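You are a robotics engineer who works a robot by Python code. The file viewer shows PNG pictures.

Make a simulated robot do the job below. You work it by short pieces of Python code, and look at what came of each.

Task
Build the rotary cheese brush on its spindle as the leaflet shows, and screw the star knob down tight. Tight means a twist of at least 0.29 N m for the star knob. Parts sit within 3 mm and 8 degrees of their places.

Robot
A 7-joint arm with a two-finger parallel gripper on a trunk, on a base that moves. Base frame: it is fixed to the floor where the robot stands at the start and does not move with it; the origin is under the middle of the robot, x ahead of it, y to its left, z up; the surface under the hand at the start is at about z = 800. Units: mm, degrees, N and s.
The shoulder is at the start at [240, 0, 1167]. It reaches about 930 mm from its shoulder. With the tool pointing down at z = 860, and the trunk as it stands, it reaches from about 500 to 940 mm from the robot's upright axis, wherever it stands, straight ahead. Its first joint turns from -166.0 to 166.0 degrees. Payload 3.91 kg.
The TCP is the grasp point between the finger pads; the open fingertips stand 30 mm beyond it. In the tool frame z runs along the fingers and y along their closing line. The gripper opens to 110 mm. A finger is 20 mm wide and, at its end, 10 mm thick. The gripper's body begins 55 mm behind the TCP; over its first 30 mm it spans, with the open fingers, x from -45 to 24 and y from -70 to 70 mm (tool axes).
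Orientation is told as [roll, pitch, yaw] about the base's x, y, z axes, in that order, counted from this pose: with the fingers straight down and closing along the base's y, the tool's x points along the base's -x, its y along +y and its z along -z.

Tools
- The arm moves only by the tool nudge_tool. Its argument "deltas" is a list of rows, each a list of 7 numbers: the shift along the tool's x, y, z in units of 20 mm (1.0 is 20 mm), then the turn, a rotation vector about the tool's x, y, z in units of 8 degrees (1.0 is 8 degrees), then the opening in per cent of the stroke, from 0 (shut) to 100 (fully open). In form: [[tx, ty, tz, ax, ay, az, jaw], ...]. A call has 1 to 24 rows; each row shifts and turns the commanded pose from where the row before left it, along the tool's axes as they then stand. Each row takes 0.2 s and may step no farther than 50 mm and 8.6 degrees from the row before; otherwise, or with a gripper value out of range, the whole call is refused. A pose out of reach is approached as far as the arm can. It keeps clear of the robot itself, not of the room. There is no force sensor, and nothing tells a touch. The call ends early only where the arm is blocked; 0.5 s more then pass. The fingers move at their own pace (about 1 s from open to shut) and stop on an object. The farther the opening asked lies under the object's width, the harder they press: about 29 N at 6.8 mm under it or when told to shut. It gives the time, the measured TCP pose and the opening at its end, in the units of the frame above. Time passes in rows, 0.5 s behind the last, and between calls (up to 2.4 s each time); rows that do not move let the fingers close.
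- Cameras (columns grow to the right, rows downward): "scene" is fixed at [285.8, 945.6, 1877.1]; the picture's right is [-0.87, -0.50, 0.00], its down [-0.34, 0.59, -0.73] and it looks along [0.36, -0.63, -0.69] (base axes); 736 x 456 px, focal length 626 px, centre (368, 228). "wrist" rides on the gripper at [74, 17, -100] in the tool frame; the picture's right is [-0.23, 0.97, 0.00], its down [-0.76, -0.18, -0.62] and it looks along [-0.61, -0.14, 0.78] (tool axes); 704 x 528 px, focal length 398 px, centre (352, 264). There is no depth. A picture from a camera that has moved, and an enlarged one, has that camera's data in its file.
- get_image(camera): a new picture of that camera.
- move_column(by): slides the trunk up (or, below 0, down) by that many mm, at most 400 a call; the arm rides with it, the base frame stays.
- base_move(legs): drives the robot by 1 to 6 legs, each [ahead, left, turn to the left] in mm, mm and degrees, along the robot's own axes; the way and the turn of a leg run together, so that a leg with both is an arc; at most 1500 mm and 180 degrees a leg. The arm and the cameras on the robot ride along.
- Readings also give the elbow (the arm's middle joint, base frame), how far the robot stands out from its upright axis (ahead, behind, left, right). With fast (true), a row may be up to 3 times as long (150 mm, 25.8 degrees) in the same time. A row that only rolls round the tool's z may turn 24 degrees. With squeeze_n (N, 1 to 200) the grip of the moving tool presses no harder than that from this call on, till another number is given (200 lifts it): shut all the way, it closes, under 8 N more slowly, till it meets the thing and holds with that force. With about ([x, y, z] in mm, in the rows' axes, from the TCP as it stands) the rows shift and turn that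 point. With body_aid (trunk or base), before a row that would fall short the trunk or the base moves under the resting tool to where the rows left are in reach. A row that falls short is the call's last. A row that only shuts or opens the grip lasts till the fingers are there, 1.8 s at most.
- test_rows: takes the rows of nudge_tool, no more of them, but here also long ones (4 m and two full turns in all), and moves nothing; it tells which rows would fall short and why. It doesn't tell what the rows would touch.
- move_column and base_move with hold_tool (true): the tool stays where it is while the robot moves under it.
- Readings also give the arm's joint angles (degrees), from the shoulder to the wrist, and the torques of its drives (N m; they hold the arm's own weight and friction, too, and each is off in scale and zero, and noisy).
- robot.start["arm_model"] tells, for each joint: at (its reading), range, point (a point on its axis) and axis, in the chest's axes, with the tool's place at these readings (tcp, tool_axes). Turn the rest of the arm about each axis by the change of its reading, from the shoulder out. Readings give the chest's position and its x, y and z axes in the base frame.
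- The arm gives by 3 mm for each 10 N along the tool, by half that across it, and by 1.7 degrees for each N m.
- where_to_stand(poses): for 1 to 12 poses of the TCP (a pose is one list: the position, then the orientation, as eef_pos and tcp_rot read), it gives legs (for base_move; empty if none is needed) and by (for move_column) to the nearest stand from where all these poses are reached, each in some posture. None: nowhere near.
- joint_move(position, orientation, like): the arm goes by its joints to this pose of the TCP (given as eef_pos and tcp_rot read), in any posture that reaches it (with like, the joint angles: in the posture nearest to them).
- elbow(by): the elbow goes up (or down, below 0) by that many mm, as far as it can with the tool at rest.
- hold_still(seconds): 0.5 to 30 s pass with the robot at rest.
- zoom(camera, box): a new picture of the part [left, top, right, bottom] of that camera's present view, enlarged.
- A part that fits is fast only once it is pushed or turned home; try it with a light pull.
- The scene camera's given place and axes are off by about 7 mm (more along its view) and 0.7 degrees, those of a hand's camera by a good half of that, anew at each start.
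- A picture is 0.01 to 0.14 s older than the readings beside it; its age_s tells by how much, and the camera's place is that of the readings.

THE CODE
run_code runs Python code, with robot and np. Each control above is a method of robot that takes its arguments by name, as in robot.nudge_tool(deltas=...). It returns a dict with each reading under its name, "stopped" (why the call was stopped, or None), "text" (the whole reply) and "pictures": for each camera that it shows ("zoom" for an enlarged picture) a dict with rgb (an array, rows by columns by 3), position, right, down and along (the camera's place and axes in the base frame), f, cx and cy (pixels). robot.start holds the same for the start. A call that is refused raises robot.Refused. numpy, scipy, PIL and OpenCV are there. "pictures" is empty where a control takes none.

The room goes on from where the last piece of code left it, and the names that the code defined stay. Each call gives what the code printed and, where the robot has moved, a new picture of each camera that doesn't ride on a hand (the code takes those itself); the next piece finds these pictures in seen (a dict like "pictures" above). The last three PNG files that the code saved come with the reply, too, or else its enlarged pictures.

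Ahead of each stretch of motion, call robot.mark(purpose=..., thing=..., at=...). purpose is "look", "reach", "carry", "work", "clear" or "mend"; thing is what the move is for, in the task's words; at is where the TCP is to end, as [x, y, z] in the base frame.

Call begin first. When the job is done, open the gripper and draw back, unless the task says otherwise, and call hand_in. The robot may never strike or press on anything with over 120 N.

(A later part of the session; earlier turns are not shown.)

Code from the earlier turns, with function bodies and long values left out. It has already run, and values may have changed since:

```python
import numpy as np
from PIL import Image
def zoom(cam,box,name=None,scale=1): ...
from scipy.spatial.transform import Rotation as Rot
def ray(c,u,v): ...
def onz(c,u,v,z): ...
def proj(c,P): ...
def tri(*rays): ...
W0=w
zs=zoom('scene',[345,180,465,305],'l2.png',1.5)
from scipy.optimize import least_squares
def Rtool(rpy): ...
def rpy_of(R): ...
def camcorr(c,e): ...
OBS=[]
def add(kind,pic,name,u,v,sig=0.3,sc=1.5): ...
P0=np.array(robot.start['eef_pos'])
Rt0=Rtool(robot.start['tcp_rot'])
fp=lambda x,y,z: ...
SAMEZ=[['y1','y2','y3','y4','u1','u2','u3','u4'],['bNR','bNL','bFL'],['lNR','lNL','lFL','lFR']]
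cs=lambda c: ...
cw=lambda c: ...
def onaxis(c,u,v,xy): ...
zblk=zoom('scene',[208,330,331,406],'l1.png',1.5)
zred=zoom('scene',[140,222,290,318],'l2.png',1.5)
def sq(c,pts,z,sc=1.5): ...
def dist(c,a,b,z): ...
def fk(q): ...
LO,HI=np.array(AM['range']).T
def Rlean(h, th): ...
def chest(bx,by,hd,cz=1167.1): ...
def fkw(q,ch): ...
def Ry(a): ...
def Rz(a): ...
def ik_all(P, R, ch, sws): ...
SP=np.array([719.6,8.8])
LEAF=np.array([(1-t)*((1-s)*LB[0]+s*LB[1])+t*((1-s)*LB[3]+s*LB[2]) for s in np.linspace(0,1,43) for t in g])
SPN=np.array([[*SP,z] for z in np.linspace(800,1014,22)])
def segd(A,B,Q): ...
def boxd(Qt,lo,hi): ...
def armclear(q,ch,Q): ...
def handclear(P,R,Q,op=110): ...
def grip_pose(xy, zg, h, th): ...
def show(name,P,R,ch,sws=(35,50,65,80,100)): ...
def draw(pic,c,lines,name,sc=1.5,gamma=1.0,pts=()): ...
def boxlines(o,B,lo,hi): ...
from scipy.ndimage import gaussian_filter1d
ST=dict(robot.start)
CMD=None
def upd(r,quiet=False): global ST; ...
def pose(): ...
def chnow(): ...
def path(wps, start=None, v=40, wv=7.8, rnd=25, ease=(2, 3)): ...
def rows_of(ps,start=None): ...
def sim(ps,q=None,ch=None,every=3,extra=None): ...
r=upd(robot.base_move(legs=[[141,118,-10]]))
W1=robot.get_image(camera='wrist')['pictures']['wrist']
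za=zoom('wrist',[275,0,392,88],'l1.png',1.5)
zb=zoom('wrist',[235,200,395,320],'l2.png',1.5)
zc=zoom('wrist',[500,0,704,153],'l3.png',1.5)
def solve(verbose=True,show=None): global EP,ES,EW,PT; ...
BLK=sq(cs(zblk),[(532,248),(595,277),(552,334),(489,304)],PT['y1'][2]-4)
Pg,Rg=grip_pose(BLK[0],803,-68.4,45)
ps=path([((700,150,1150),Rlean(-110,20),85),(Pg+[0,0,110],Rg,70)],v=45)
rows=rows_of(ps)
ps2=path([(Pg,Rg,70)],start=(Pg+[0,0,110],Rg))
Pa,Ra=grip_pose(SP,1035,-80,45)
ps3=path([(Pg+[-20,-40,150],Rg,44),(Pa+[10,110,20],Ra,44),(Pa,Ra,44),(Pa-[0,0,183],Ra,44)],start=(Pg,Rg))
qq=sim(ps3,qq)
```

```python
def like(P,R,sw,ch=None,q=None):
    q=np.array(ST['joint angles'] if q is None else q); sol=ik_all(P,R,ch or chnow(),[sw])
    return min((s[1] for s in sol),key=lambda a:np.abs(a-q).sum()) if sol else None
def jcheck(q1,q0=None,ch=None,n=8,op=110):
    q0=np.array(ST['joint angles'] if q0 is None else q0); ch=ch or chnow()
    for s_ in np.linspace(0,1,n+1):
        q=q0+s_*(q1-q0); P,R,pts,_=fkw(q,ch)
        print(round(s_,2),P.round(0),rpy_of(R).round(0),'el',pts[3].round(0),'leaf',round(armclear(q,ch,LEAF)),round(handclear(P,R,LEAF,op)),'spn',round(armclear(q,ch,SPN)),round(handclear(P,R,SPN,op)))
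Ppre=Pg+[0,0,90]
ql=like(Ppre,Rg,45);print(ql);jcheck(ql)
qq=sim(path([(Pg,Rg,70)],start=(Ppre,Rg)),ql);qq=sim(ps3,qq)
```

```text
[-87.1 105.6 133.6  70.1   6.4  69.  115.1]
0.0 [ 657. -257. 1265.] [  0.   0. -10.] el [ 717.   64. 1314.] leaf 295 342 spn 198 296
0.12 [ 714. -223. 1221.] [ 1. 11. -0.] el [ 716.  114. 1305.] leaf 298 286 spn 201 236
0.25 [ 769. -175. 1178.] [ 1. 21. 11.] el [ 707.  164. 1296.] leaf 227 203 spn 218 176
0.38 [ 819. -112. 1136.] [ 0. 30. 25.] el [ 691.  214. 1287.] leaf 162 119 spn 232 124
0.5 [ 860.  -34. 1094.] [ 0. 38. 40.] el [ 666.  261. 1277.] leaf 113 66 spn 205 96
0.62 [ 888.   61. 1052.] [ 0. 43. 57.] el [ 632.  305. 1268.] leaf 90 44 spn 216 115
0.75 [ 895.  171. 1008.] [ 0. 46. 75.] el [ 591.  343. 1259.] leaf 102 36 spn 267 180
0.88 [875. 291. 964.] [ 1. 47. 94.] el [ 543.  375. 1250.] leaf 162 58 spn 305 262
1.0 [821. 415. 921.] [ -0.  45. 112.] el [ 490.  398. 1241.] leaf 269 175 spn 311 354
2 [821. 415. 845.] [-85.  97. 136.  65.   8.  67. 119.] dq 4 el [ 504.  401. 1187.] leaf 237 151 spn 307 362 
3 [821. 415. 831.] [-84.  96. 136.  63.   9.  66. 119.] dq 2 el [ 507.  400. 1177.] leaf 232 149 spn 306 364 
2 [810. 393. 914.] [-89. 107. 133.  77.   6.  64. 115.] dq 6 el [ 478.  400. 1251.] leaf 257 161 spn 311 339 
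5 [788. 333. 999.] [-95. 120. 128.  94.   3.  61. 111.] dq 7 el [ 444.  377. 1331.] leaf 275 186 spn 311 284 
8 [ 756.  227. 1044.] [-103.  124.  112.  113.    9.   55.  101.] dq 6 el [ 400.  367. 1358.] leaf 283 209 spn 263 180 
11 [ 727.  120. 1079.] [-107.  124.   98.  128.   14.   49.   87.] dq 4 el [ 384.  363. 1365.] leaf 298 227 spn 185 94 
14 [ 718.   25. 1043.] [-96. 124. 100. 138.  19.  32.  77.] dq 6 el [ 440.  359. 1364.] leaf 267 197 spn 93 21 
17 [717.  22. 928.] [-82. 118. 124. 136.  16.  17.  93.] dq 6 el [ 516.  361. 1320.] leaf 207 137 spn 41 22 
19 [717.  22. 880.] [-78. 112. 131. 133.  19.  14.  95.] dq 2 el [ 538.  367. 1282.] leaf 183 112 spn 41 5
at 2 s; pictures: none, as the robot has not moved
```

```python
def run(ps,start=None,quiet=False,**kw):
    global CMD
    rows=rows_of(ps,start)
    a=np.array(rows); assert np.linalg.norm(a[:,:3],axis=1).max()<=2.5 and len(rows)<=24,(len(rows),np.linalg.norm(a[:,:3],axis=1).max())
    r=upd(robot.nudge_tool(deltas=rows,**kw),quiet); CMD=(ps[-1][0],ps[-1][1])
    P,R=pose(); print('  err',(P-CMD[0]).round(1),np.degrees(Rot.from_matrix(R@CMD[1].T).as_rotvec()).round(2).tolist())
    return r
def wpic(name='w.png'):
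    w=robot.get_image(camera='wrist')['pictures']['wrist']
    if name: Image.fromarray(w['rgb']).save(name)
    return w
def zat(cam,c,P,half,name=None,sc=1.5):
    u,v=proj(c,P); Wd,Hh=(704,528) if cam=='wrist' else (736,456); hw=half*Wd/Hh
    u=min(max(u,hw),Wd-hw);v=min(max(v,half),Hh-half)
    return zoom(cam,[int(u-hw),int(v-half),int(u+hw),int(v+half)],name,sc)
Ppre=Pg+[0,0,80]
ps=path([((700,150,1150),Rlean(-110,20),85),(Ppre,Rg,70)],v=45)
robot.mark(purpose='reach',thing='black plate',at=Pg.round(0).tolist())
r=run(ps);print(r['text'])
W2=wpic()
```

```text
t 7.0 pos [820.9, 417.8, 912.0] rot [0.3, 45.0, 111.7] open 69.9 
  q [-97.0, 71.5, 80.3, 69.3, 65.7, 90.4, 87.0] elbow [438.2, 401.3, 1054.1] 
  tau [0.54, 24.68, -5.64, 2.79, -0.59, -0.04, -0.06] base [152.4, 104.2, -10.0] chest [288.4, 76.7, 1163.1] stopped None
  err [0.2 2.4 0.7] [-0.08, 0.2, -0.11]
time_s: 7.0
eef_pos: [820.9, 417.8, 912.0]
tcp_rot: [0.3, 45.0, 111.7]
opening: 69.9
joint angles: [-97.0, 71.5, 80.3, 69.3, 65.7, 90.4, 87.0]
joint torques: [0.54, 24.68, -5.64, 2.79, -0.59, -0.04, -0.06]
elbow: [438.2, 401.3, 1054.1]
joints allow a turn about the tool's z of: [80.0, -290.0]
trunk travel left (down, up): [-682.0, 0.0]
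robot x, y, heading: [152.4, 104.2, -10.0]
stands out: [658.0, 340.0, 614.0, 340.0]
chest position: [288.4, 76.7, 1163.1]
chest axes: [[0.9844, -0.1758, 0.0], [0.1758, 0.9844, 0.0], [0.0, 0.0, 1.0]]
at 7 s; pictures: scene, w.png
```

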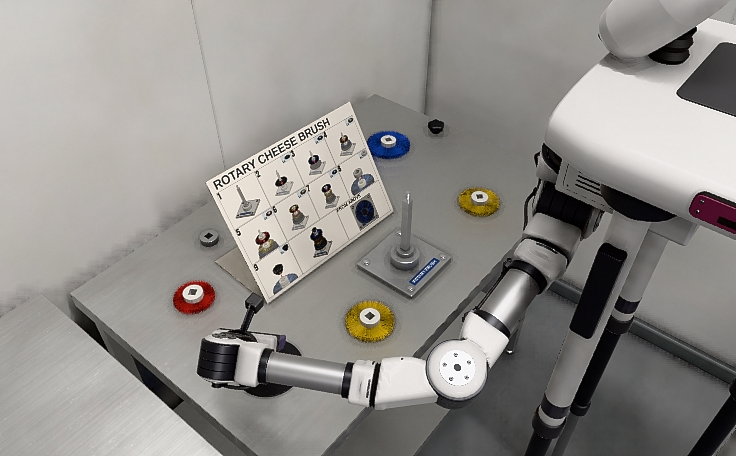

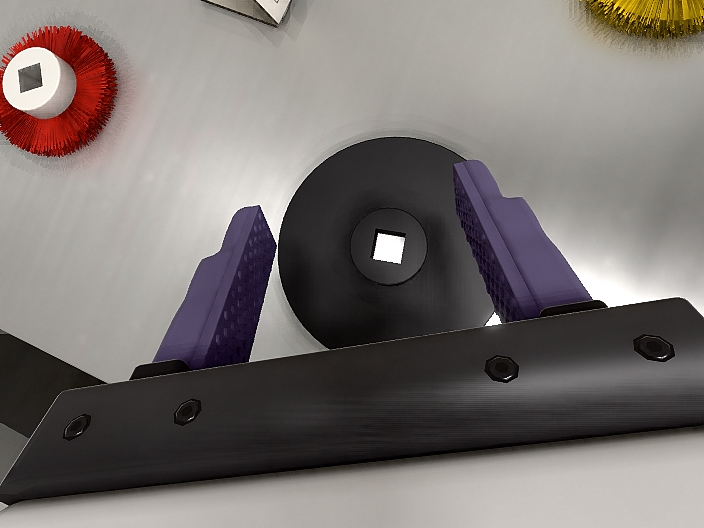

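```python
za=zoom('wrist',[330,202,447,290],'l1.png',1.5)
zb=zoom('wrist',[0,35,117,123],'l2.png',1.5)
zc=zoom('wrist',[230,130,500,333],'l3.png',1.5)
def camtool(c):
    B=np.stack([c['right'],c['down'],c['along']],1); B0=Rt0.T@np.stack([W0['right'],W0['down'],W0['along']],1); t0=Rt0.T@(W0['position']-P0)
    R=B@B0.T; return c['position']-R@t0,R
Pw,Rw=camtool(W2);print(Pw,rpy_of(Rw),za['position'],W2['position'])
print([(proj(cw(zc),Pw+Rw@[sx*10,sy*35,30])*1.5).round(0).tolist() for sy in (-1,1) for sx in (1,-1)])
```

```text
[821.4 417.1 911.6] [  0.3  45.  111.5] [ 798.9  427.7 1035.3] [ 798.9  427.7 1035.3]
[[119.0, 287.0], [190.0, 454.0], [865.0, 129.0], [881.0, 319.0]]
at 7 s; pictures: l1.png, l2.png, l3.png
```

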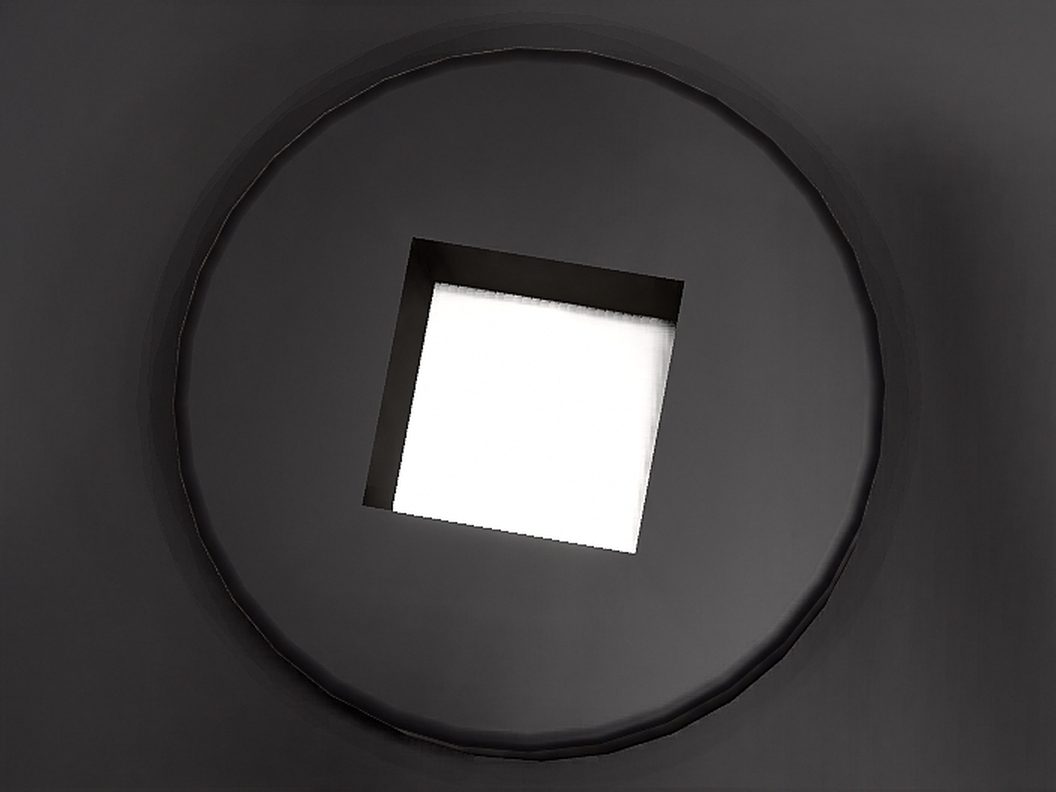

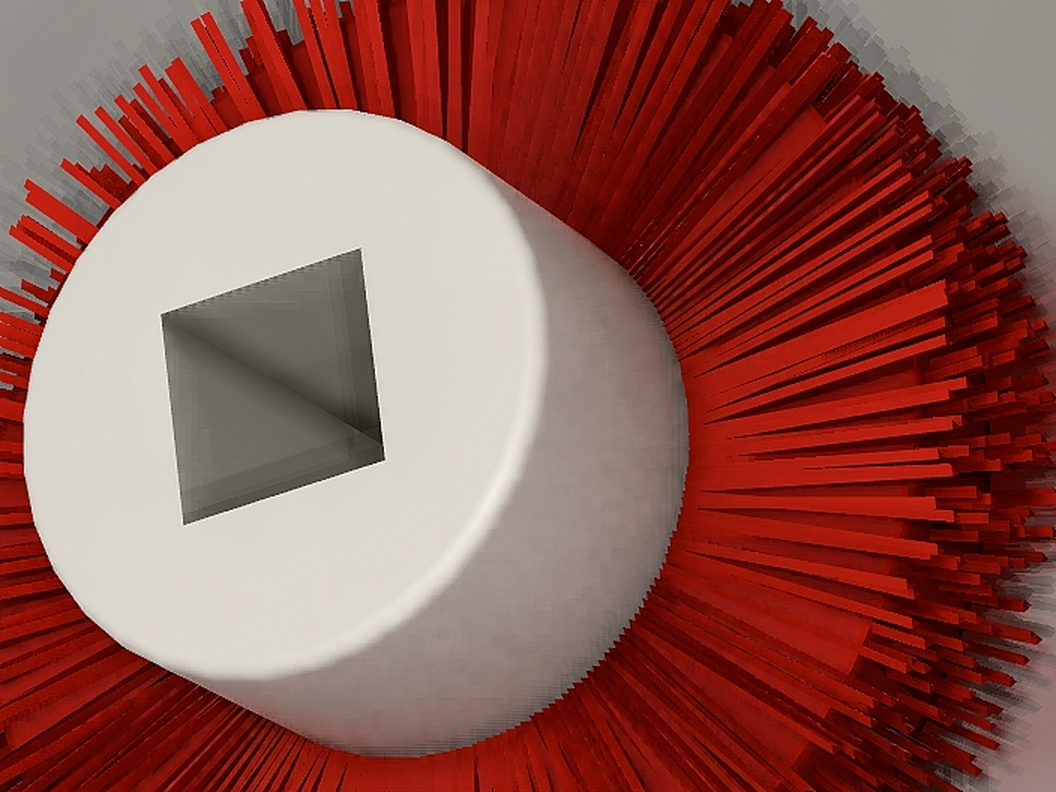

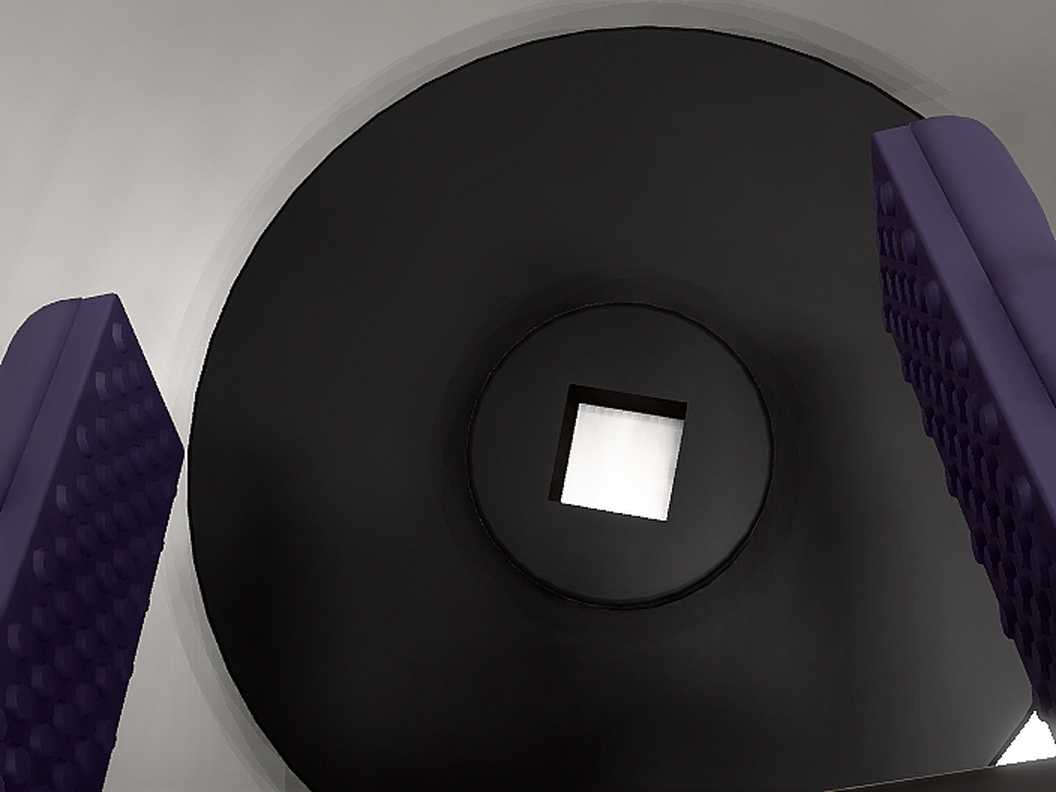

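```python
def addsq(kind,pic,pre,pts,z=None,sig=0.2):
    c=cs(pic) if kind=='s' else cw(pic); names=[pre+str(i) for i in (1,2,3,4)]
    if names[0] not in PT:
        for n,p in zip(names,pts): PT[n]=onz(c,p[0]/1.5,p[1]/1.5,z); add(kind,pic,n,*p,sig=sig)
        return
    K=np.array([PT[n] for n in names]); Q=np.array([onz(c,u/1.5,v/1.5,K[:,2].mean()) for u,v in pts]); Q-=Q.mean(0)-K.mean(0)
    for p,q in zip(pts,Q): add(kind,pic,names[np.argmin(np.linalg.norm(K-q,axis=1))],*p,sig=sig)
def part(pre):
    Q=np.array([PT[pre+str(i)] for i in (1,2,3,4)]); ctr=Q.mean(0)
    a=np.arctan2(Q[:,1]-ctr[1],Q[:,0]-ctr[0]); yaw=np.degrees(np.angle(np.exp(4j*(a-np.pi/4)).mean())/4)
    return ctr,round(float(yaw),1),round(float(np.linalg.norm(Q-ctr,axis=1).mean()*2**.5),2)
addsq('s',zblk,'k',[(532,248),(595,277),(552,334),(489,304)],815)
addsq('w',za,'k',[(413,237),(684,281),(636,554),(362,505)])
addsq('s',zred,'r',[(374,476),(426,479),(412,521),(359,517)],819)
addsq('w',zb,'r',[(161,314),(361,248),(385,460),(184,525)])
SAMEZ[0]+=['r1','r2','r3','r4'];SAMEZ.append(['k1','k2','k3','k4'])
for (sx,sy),p in zip([(1,-1),(-1,-1),(1,1),(-1,1)],[(116,292),(185,454),(871,133),(884,318)]): add('w',zc,Pw+Rw@[sx*10,sy*35.2,30],*p,sig=1.5)
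s=solve(show=['tip','bFL'])
for p in 'kryu': print(p,part(p))
c=cw(za);p=onz(c,413/1.5,237/1.5,part('k')[0][2]);print(p,onaxis(c,434/1.5,282/1.5,p[:2]))
c=cw(zb);p=onz(c,161/1.5,314/1.5,part('r')[0][2]);print(p,onaxis(c,383/1.5,443/1.5,p[:2]))
p=onz(c,512/1.5,510/1.5,part('r')[0][2]);print(p,onaxis(c,645/1.5,590/1.5,p[:2]))
```

```text
cost 33.2626530155939 87
ES [ 3.09  1.77 12.59  0.28  0.25  0.36] [3.73 2.96 2.11 0.12 0.15 0.08]
EW [-2.81 -0.37  1.65  0.03  0.15 -0.02] [0.39 0.41 0.58 0.13 0.11 0.11]
stop [ 488.4 -246.5 1364.7] [-0.29  0.31 -0.26 -0.03  0.01  0.01]
stop [ 588.  -227.9 1365.8] [ 0.21 -0.3   0.1   0.03  0.   -0.  ]
stop [ 798.9  427.7 1035.3] [-0.08 -0.    0.01  0.01 -0.01 -0.  ]
bFL [792.13  59.29 813.16] [1.03 1.01 1.19]
tip [ 717.9     7.46 1015.43] [0.77 0.86 0.96]
k (array([822.6, 399.4, 815.9]), 1.1, 16.98)
r (array([1074.7,  334.5,  821.9]), 24.1, 16.98)
y (array([ 647.3, -280.9,  821.9]), 34.5, 16.94)
u (array([ 972.3, -388.3,  821.9]), -38.3, 16.9)
[831.1 391.1 815.9] [831.2 391.2 800.3]
[1085.7  330.3  821.9] [1085.7  330.1  804.2]
[1051.6  341.3  821.9] [1051.6  341.3  810.6]
at 7 s; pictures: none, as the robot has not moved
```

```python
SP=PT['tip'][:2].copy(); SPYAW=-9.8; HS=-80
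def hold(n,j,pose_=None):
    P,R=pose_; return [(P,R,j)]*n
def avgpose():
    P1,R1=pose(); P2,R2=camtool(robot.get_image(camera='wrist')['pictures']['wrist'])
    return (P1+P2)/2,Rot.from_matrix([R1,R2]).mean().as_matrix()
ck,yk,_=part('k')
Pg,Rg=grip_pose(ck,804.3,HS+yk-SPYAW,45)
st=(Pw,Rw)
ps=path([(Pg+[0,0,15],Rg,60,30),(Pg,Rg,58,10)],start=st,rnd=15)
ps+=[(Pg,Rg,58),(Pg,Rg,0)]
robot.mark(purpose='reach',thing='black plate',at=Pg.round(0).tolist())
r=run(ps,st)
W3=wpic()
za=zoom('wrist',[260,160,500,340],'l1.png',1.5)
```

```text
t 9.5 pos [818.8, 411.3, 832.2] rot [-0.3, 45.1, 111.2] open 42.9 
  q [-96.4, 65.7, 83.6, 65.4, 69.5, 86.6, 93.2] elbow [442.2, 385.7, 1016.6] 
  tau [1.2, 24.33, -5.5, 2.07, -0.7, 0.31, 0.08] base [152.4, 104.2, -10.0] chest [288.4, 76.7, 1163.1] stopped None
  err [ 1.  -0.7 -0.4] [-0.02, -0.23, 0.51]
at 10 s; pictures: scene, w.png, l1.png
```

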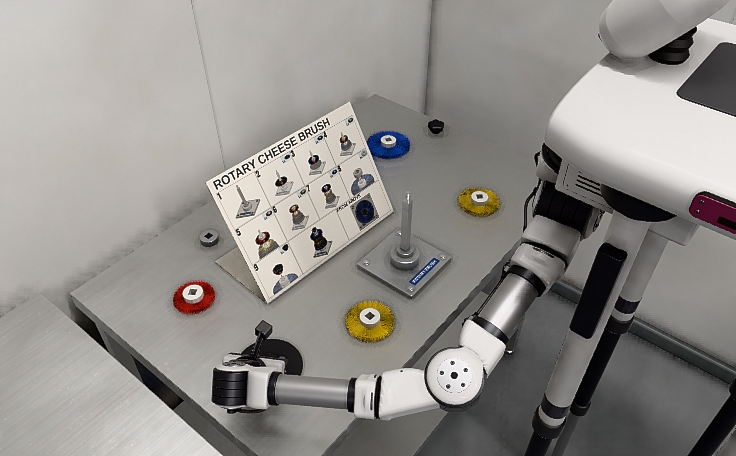

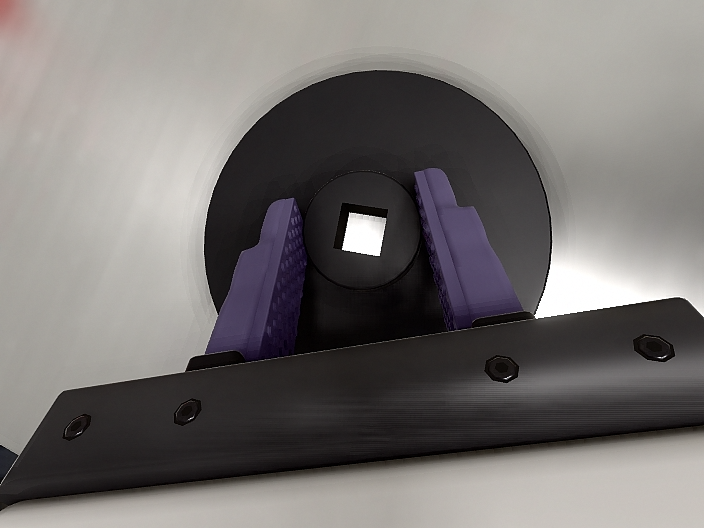

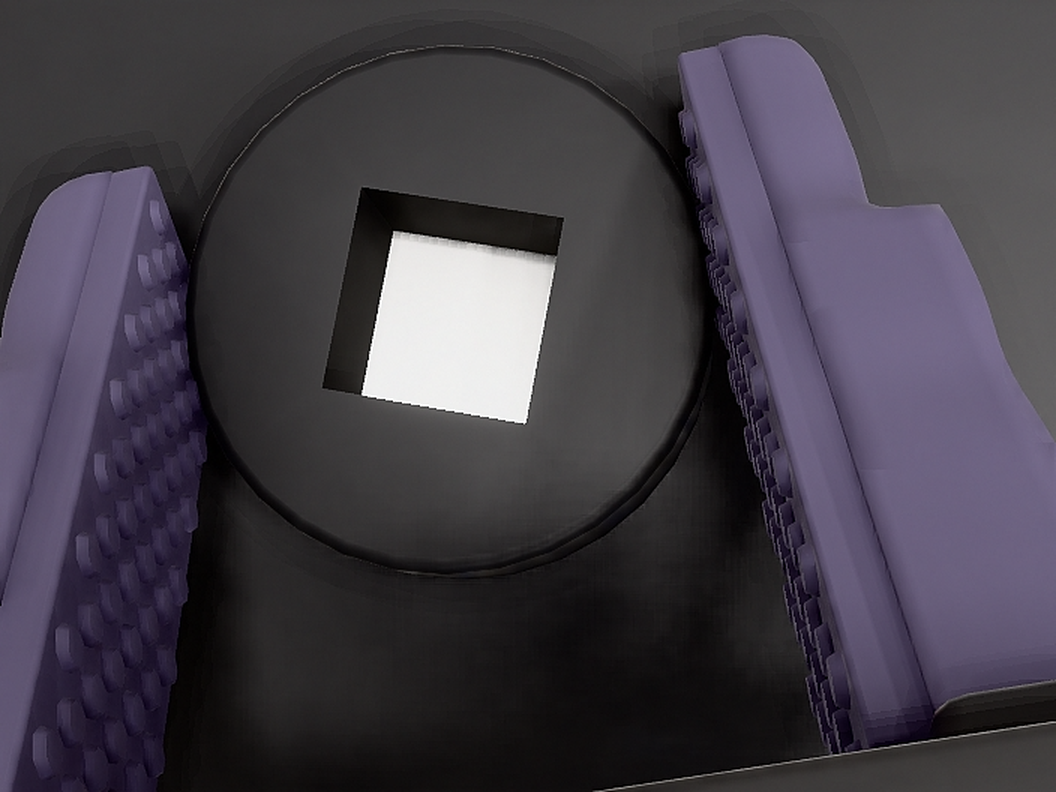

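```python
def inhand(pic,top,bot=(),depth=22,sc=1.5,tiltsig=3.0,verbose=True):
    # pose of the hub's top centre and its axes in the tool frame, from the hole's top corners and points on its bottom edges
    c=cw(pic); Pt,Rt=camtool(pic); top=np.array(top)/sc; bot=np.array(bot,float).reshape(-1,2)/sc
    z0=c['position'][2]-140
    for _ in range(3):
        Q=np.array([onz(c,*p,z0) for p in top]); side=np.linalg.norm(Q-Q.mean(0),axis=1).mean()*2**.5
        z0=c['position'][2]-(c['position'][2]-z0)*17/side
    Q=np.array([onz(c,*p,z0) for p in top]); ctr=Q.mean(0)
    a=np.arctan2(Q[:,1]-ctr[1],Q[:,0]-ctr[0]); yaw=np.angle(np.exp(4j*(a-np.pi/4)).mean())/4
    K=np.sign((Q-ctr)@Rz(yaw))*[8.5,8.5,0]
    Kb=np.array([[8.5,8.5,-depth],[-8.5,8.5,-depth],[-8.5,-8.5,-depth],[8.5,-8.5,-depth]])
    def RR(x): return Rot.from_rotvec([x[3],x[4],0]).as_matrix()@Rz(x[5])
    def f(x):
        R=RR(x); r=[(proj(c,x[:3]+K@R.T)-top).ravel()/0.7,np.degrees(x[3:5])/tiltsig]
        B=proj(c,x[:3]+Kb@R.T)
        for p in bot:
            ds=[]
            for i in range(4):
                e=B[(i+1)%4]-B[i]; n=np.array([-e[1],e[0]])/np.linalg.norm(e); ds.append((p-B[i])@n)
            r.append([ds[int(np.argmin(np.abs(ds)))]/1.0])
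        return np.concatenate(r)
    s=least_squares(f,np.r_[ctr,0,0,yaw],x_scale=[1,1,1,.01,.01,.01]); x=s.x; R=RR(x)
    if verbose:
        with np.printoptions(precision=2): print('hub top',x[:3],'tilt',np.degrees(x[3:5]),'yaw',round(np.degrees(x[5]),2),'in tool',Rt.T@(x[:3]-Pt),'rms',round(float(np.sqrt(np.mean(s.fun**2))),2))
    return Rt.T@(x[:3]-Pt),Rt.T@R
HP,HR=inhand(za,[(361,187),(564,218),(526,425),(322,388)],[(420,236),(550,255),(388,260),(362,392)],depth=16)
def place_pose(top,hs,HP,HR,level=True):
    best=None
    for k in range(4):
        R=Rz(np.radians(SPYAW+90*k))@HR.T; h=np.degrees(np.arctan2(R[1,0],R[0,0])); d=abs((h-hs+180)%360-180)
        if best is None or d<best[0]: best=(d,R)
    R=best[1]; return np.array(top)-R@HP,R
TIP=PT['tip'][2]
Pa,Ra=place_pose([*SP,TIP+16+10],HS,HP,HR);print(Pa,rpy_of(Ra))
st=avgpose()
ps=path([(st[0]+[0,0,40],st[1],0,25),(st[0]+[-25,-70,190],Rg,0),(Pa+[10,100,25],Ra,0),(Pa+[0,0,15],Ra,0,30),(Pa,Ra,0,12)],start=st,v=42)
ps=[(p,R,0) for p,R,j in ps]
print(len(ps));qq=sim(ps,every=2)
qq=sim(path([(Pa-[0,0,180],Ra,44)],start=(Pa,Ra)),qq)
print(robot.test_rows(deltas=rows_of(ps+[(Pa-[0,0,60*i],Ra,0) for i in (1,2,3)],st))['text'])
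```

```text
hub top [823.45 400.54 815.86] tilt [ 0.01 -0.18] yaw 1.06 in tool [-2.99 -0.12 20.34] rms 0.36
[ 715.5   19.5 1057.9] [ -0.1  45.1 100.5]
18
1 [818. 410. 862.] [-97.  68.  82.  68.  68.  88.  90.] dq 2 el [ 438.  392. 1031.] leaf 242 156 spn 304 378 
3 [809. 385. 929.] [-101.   71.   80.   80.   66.   89.   81.] dq 6 el [ 415.  402. 1051.] leaf 258 173 spn 307 351 
5 [ 797.  350. 1001.] [-104.   75.   77.   91.   62.   89.   71.] dq 5 el [ 398.  410. 1076.] leaf 279 199 spn 308 314 
7 [ 777.  287. 1037.] [-106.   76.   76.  103.   60.   87.   63.] dq 7 el [ 383.  412. 1084.] leaf 282 218 spn 308 248 
9 [ 754.  211. 1058.] [-107.   76.   75.  116.   59.   84.   55.] dq 6 el [ 379.  413. 1088.] leaf 289 232 spn 253 173 
11 [ 731.  136. 1077.] [-105.   78.   74.  126.   57.   79.   46.] dq 5 el [ 392.  415. 1097.] leaf 298 244 spn 198 107 
13 [ 721.   74. 1078.] [-101.   79.   74.  133.   60.   73.   38.] dq 4 el [ 416.  415. 1105.] leaf 293 240 spn 151 61 
15 [ 716.   25. 1070.] [-96.  81.  76. 138.  64.  66.  30.] dq 3 el [ 444.  413. 1112.] leaf 282 229 spn 114 27 
17 [ 716.   20. 1058.] [-96.  80.  78. 138.  67.  65.  30.] dq 1 el [ 445.  412. 1108.] leaf 275 222 spn 101 14 
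2 [716.  20. 985.] [-99.  75.  91. 139.  76.  62.  35.] dq 6 el [ 429.  406. 1070.] leaf 238 167 spn 52 20 
5 [716.  20. 889.] [-102.   69.  106.  134.   87.   57.   42.] dq 4 el [ 411.  394. 1027.] leaf 189 118 spn 39 10 
6 [716.  20. 878.] [-102.   69.  108.  134.   88.   57.   43.] dq 2 el [ 409.  392. 1022.] leaf 183 112 spn 39 3 
every row is in reach
at 10 s; pictures: scene
```

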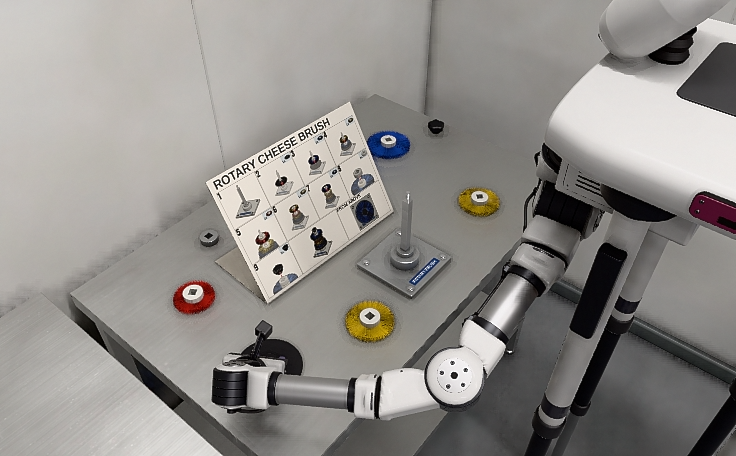

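```python
robot.mark(purpose='carry',thing='black plate',at=(Pa-[0,0,179]).round(0).tolist())
r=run(ps,st)
W4=wpic()
za=zoom('wrist',[302,186,419,274],'l1.png',1.5)
print(camtool(za)[0],rpy_of(camtool(za)[1]),proj(cw(za),PT['tip'])*1.5)
```

```text
t 13.5 pos [715.9, 18.3, 1059.0] rot [0.3, 44.9, 100.5] open 0.0 
  q [-95.8, 79.5, 79.0, 138.2, 67.3, 65.4, 30.0] elbow [447.2, 412.3, 1108.4] 
  tau [0.67, 13.74, -5.04, 0.21, -0.27, -0.73, 0.05] base [152.4, 104.2, -10.0] chest [287.3, 78.1, 1168.9] stopped None
  err [ 0.4 -1.2  1.1] [0.14, 0.28, -0.22]
[ 716.3   18.6 1058.8] [  0.1  44.9 100.4] [620.2 511.8]
at 14 s; pictures: scene, w.png, l1.png
```

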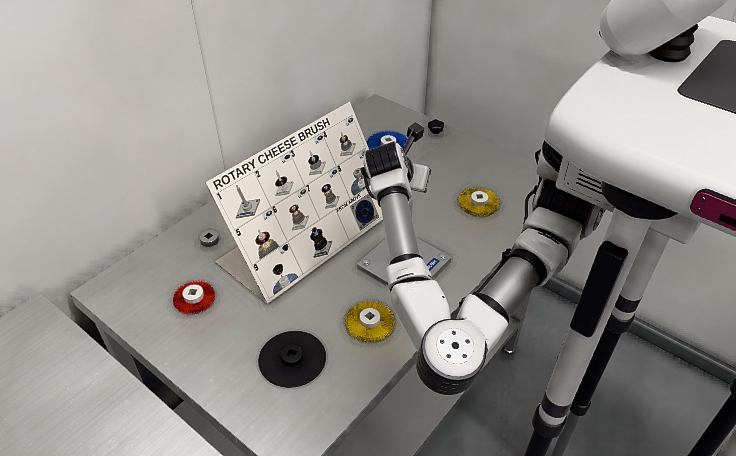

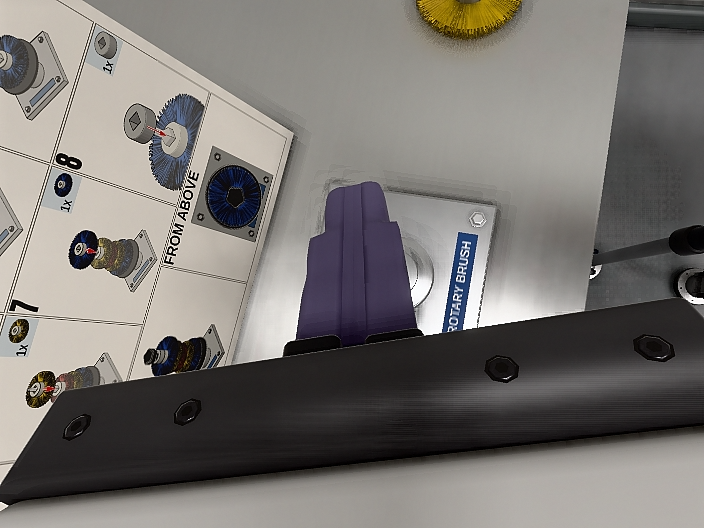

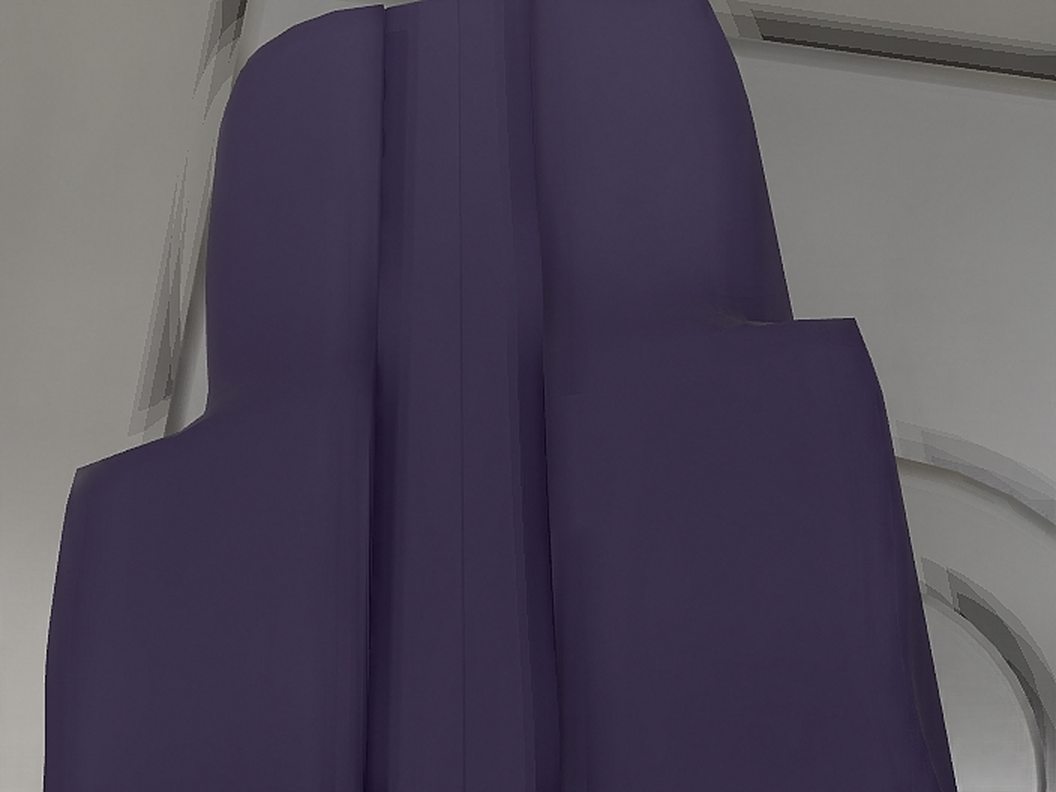

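```python
zblk2=zoom('scene',[230,320,353,396],'l1.png',1.5)
zb=zoom('wrist',[400,170,560,290],'l2.png',1.5)
print([(n,(proj(cw(zb),PT[n])*1.5).round(0).tolist()) for n in ['bNR','lNR','lFR']])
zc=zoom('wrist',[270,160,450,370],'l3.png',1.5)
```

```text
[('bNR', [509.0, 317.0]), ('lNR', [513.0, 419.0]), ('lFR', [385.0, 399.0])]
at 14 s; pictures: l1.png, l2.png, l3.png
```

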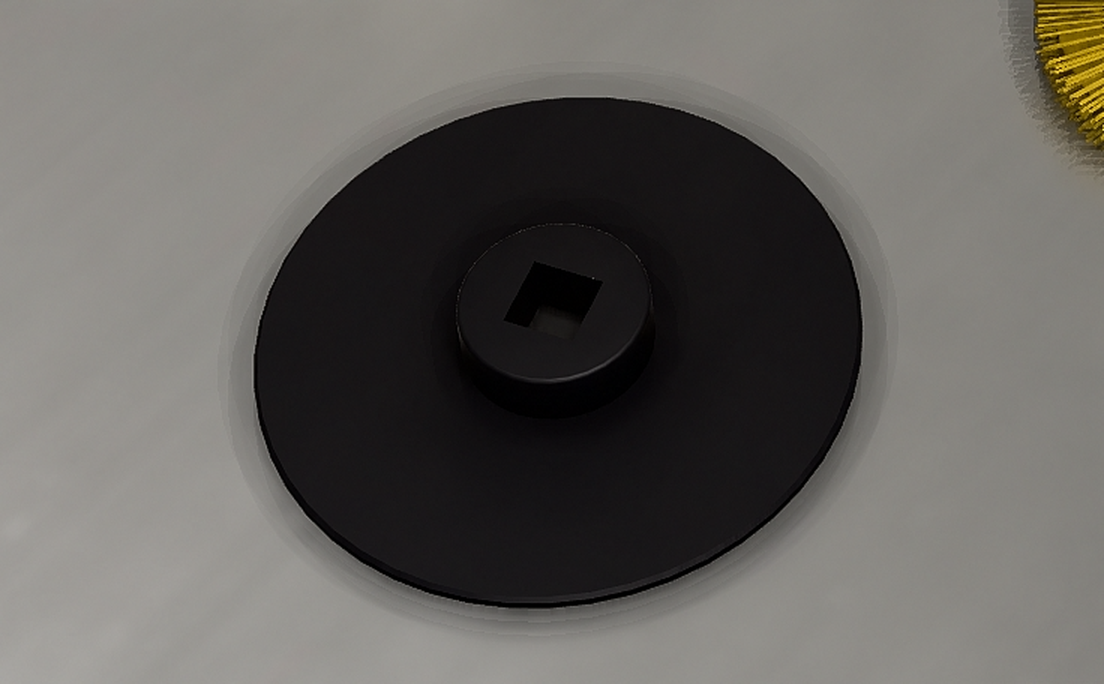

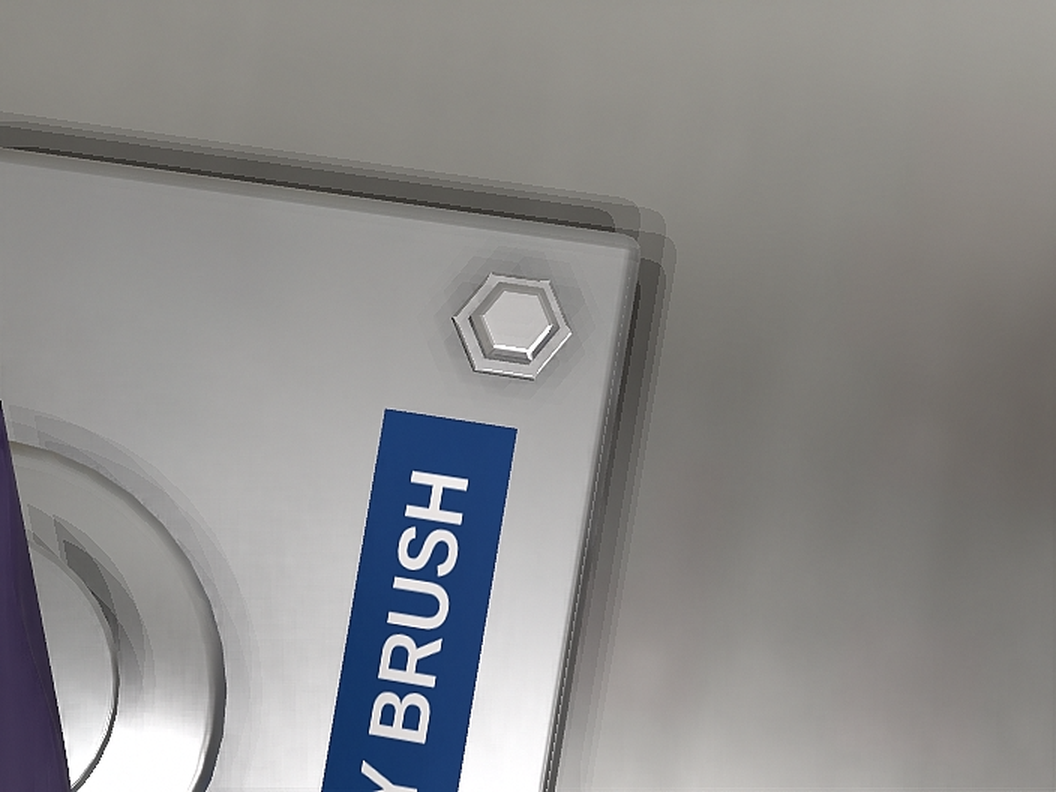

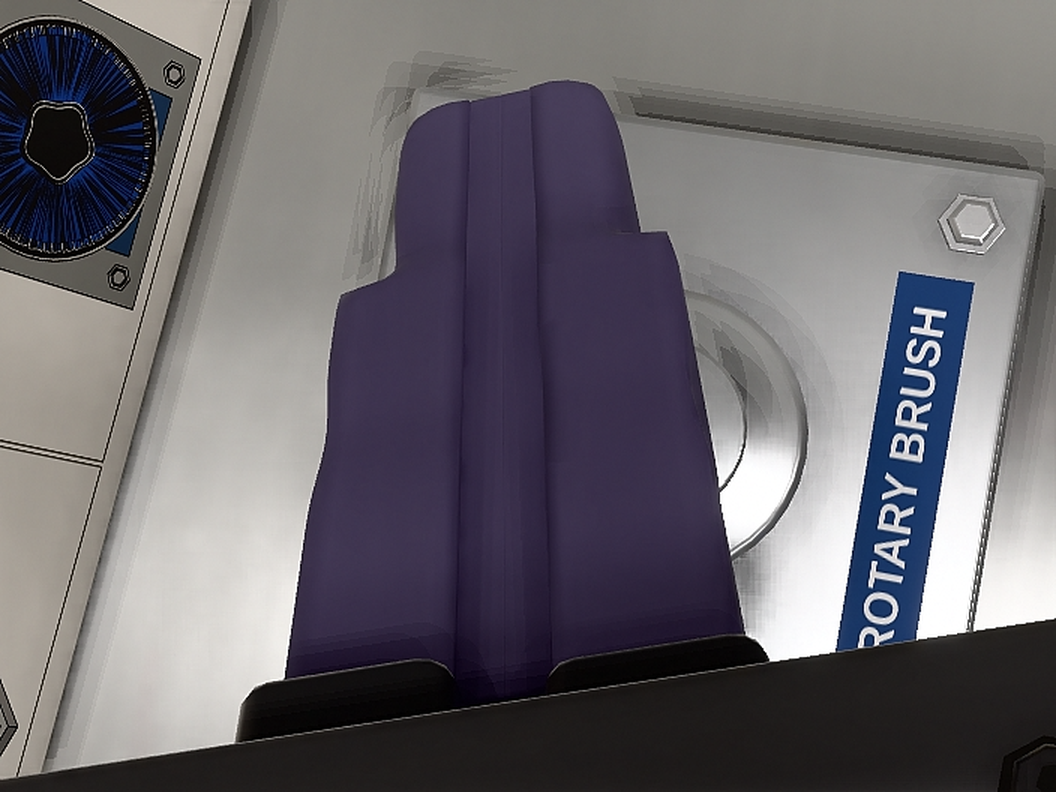

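```python
add('w',zb,'bNR',515,320);add('w',zb,'lNR',517,429,sig=0.2);add('w',zb,'lFR',385,408,sig=0.2)
s=solve(show=['tip','bFL'])
print(sq(cs(zblk2),[(535,262),(602,280),(573,339),(504,319)],816))
print(part('k'),part('r'))
print(robot.start['text'][-300:])
```

```text
cost 38.43766547934629 93
ES [ 2.47  1.12 12.94  0.25  0.29  0.37] [3.64 2.79 2.08 0.11 0.15 0.08]
EW [-2.94 -0.19  1.64  0.11  0.2  -0.  ] [0.36 0.35 0.58 0.1  0.1  0.11]
stop [ 488.4 -246.5 1364.7] [-0.24  0.32 -0.31 -0.04  0.02  0.02]
stop [ 588.  -227.9 1365.8] [ 0.23 -0.3   0.07  0.04  0.01  0.01]
stop [ 696.1   33.1 1182.5] [-0.04 -0.13  0.06  0.02 -0.01 -0.01]
stop [ 798.9  427.7 1035.3] [-0.07  0.04 -0.01 -0.   -0.01 -0.02]
bFL [791.55  59.77 813.86] [0.75 0.76 1.06]
tip [ 717.66    7.86 1015.72] [0.68 0.71 0.91]
(array([794.3, 358.7, 816. ]), 11.0, array([16.5, 16.4, 16.8, 16.9]))
(array([822.5, 399.4, 816. ]), 1.1, 16.98) (array([1074.3,  334.5,  822.2]), 24.1, 16.95)
0.57, 17.87, -5.24, -2.43, 0.12, 0.08, -0.05]
elbow: [563.0, 64.7, 1314.1]
trunk travel left (down, up): [-682.0, 0.0]
robot x, y, heading: [-0.5, -0.8, -0.1]
stands out: [644.0, 340.0, 340.0, 340.0]
chest position: [139.5, 0.3, 1167.1]
chest axes: [[1.0, 0.0, 0.0], [0.0, 1.0, 0.0], [0.0, 0.0, 1.0]]
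at 14 s; pictures: none, as the robot has not moved
```

```python
SP=PT['tip'][:2].copy();TIP=PT['tip'][2]
ck=np.array([794.3,358.7,816.]);yk=11.0
Pg,Rg=grip_pose(ck,803.8,HS+yk-SPYAW,35)
st=avgpose()
ps=path([(st[0]+[12,110,5],st[1],50),(Pg+[0,-10,110],Rg,66),(Pg+[0,0,45],Rg,64,30)],start=st,v=42)
ps=[(p,R,64) for p,R,j in ps]
print(len(ps));qq=sim(ps,every=3)
robot.mark(purpose='mend',thing='black plate',at=Pg.round(0).tolist())
r=run(ps,st)
W5=wpic()
za=zat('wrist',cw(W5),ck,44,'l1.png')
```

```text
13
2 [ 726.  107. 1062.] [-104.   77.   77.  130.   61.   75.   44.] dq 6 el [ 398.  415. 1098.] leaf 287 209 spn 165 75 
5 [ 752.  217. 1018.] [-109.   76.   81.  118.   65.   80.   53.] dq 4 el [ 366.  413. 1088.] leaf 274 190 spn 240 164 
8 [781. 322. 962.] [-109.   76.   85.  103.   71.   80.   60.] dq 5 el [ 366.  411. 1082.] leaf 259 165 spn 312 266 
11 [790. 365. 889.] [-108.   72.   89.   94.   76.   77.   67.] dq 2 el [ 373.  404. 1056.] leaf 238 148 spn 312 308 
12 [790. 366. 879.] [-108.   71.   90.   93.   77.   77.   68.] dq 1 el [ 374.  403. 1051.] leaf 234 145 spn 312 309 
t 16.6 pos [788.0, 365.2, 876.1] rot [0.0, 35.1, 121.0] open 64.0 
  q [-108.5, 71.0, 90.4, 93.4, 76.8, 76.2, 67.9] elbow [371.5, 397.6, 1052.6] 
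  tau [0.85, 21.13, -6.19, 2.36, -0.41, -0.3, -0.01] base [152.4, 104.2, -10.0] chest [287.3, 78.1, 1168.8] stopped None
  err [-1.9 -1.  -3. ] [-0.09, -0.05, 0.2]
at 17 s; pictures: scene, w.png, l1.png
```

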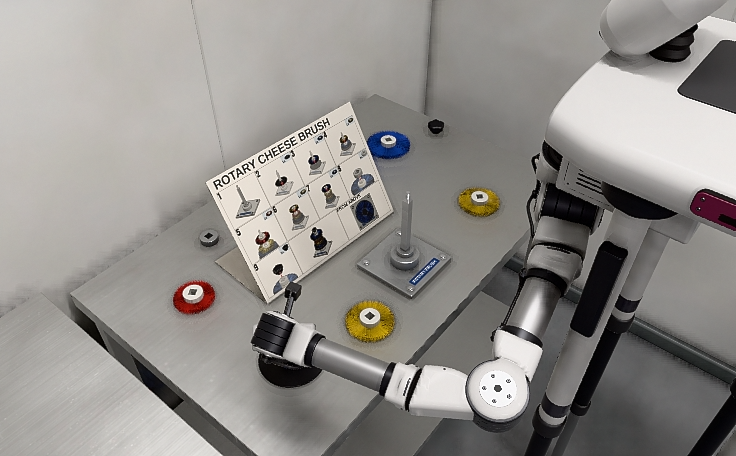

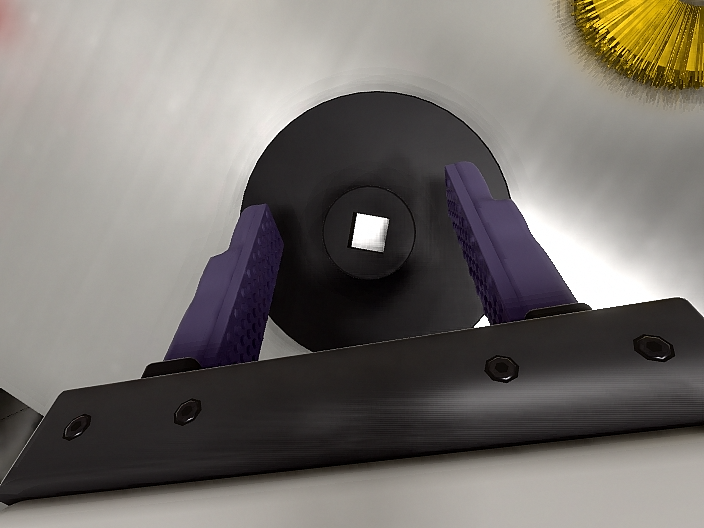

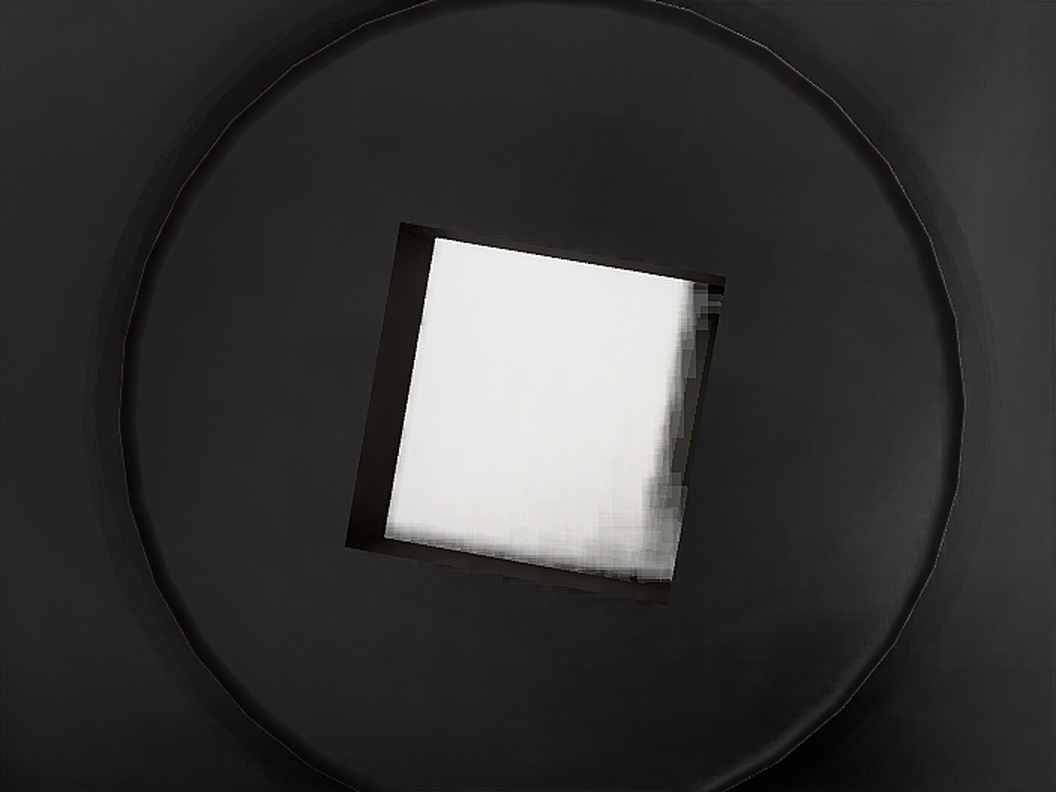

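```python
print(camtool(za)[0],rpy_of(camtool(za)[1]))
hp,hr=inhand(za,[(400,221),(726,278),(669,605),(345,547)],[(460,242),(680,280),(430,260),(388,525)],depth=16)
Pt,Rt=camtool(za);print(Pt+Rt@hp,Pg)
```

```text
[788.6 365.7 876.9] [  0.1  35.  120.7]
hub top [793.86 359.2  816.24] tilt [-0.04 -0.11] yaw 10.13 in tool [-28.02  -1.29  54.39] rms 0.68
[793.9 359.2 816.2] [789.9 366.2 834.1]
at 17 s; pictures: none, as the robot has not moved
```

```python
def settled(): return camtool(robot.get_image(camera='wrist')['pictures']['wrist'])
ck=Pt+Rt@hp;yk=10.13
Pg,Rg=grip_pose(ck,803.4,HS+yk-SPYAW,35)
st=settled()
ps=path([(Pg+[0,0,12],Rg,58,22),(Pg,Rg,56,8)],start=st,rnd=15)
ps+=[(Pg,Rg,ps[-1][2]),(Pg,Rg,0)]
robot.mark(purpose='mend',thing='black plate',at=Pg.round(0).tolist())
r=run(ps,st)
BOX=[292,175,439,285]
za=zoom('wrist',BOX,'l1.png',1.5);print(camtool(za)[0])
st=camtool(za)
robot.mark(purpose='carry',thing='black plate',at=[716,17,895])
r=run([(st[0]+[0,0,d],st[1],0) for d in (3,7,10)],st)
zb=zoom('wrist',BOX,'l2.png',1.5);print(camtool(zb)[0])
```

```text
t 19.1 pos [789.5, 366.3, 834.5] rot [-0.1, 35.0, 120.0] open 42.6 
  q [-107.6, 68.3, 92.9, 89.9, 78.7, 74.5, 72.0] elbow [379.1, 397.3, 1030.2] 
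  tau [0.6, 19.73, -6.21, 2.28, -0.53, -0.27, 0.06] base [152.4, 104.2, -10.0] chest [287.2, 78.1, 1168.8] stopped None
  err [-0.  -0.4  0.8] [0.04, -0.07, 0.13]
[789.4 368.4 835. ]
t 20.0 pos [790.8, 367.1, 845.1] rot [-0.1, 35.0, 120.0] open 42.6 
  q [-107.7, 68.9, 92.3, 90.5, 78.2, 74.9, 71.3] elbow [376.2, 397.9, 1037.2] 
  tau [1.06, 21.13, -6.17, 2.8, -0.51, -0.18, 0.02] base [152.4, 104.2, -10.0] chest [287.3, 78.1, 1168.8] stopped None
  err [ 1.4 -1.3  0.1] [0.0, -0.08, 0.14]
[790.2 367.9 843.4]
at 20 s; pictures: scene, l1.png, l2.png
```

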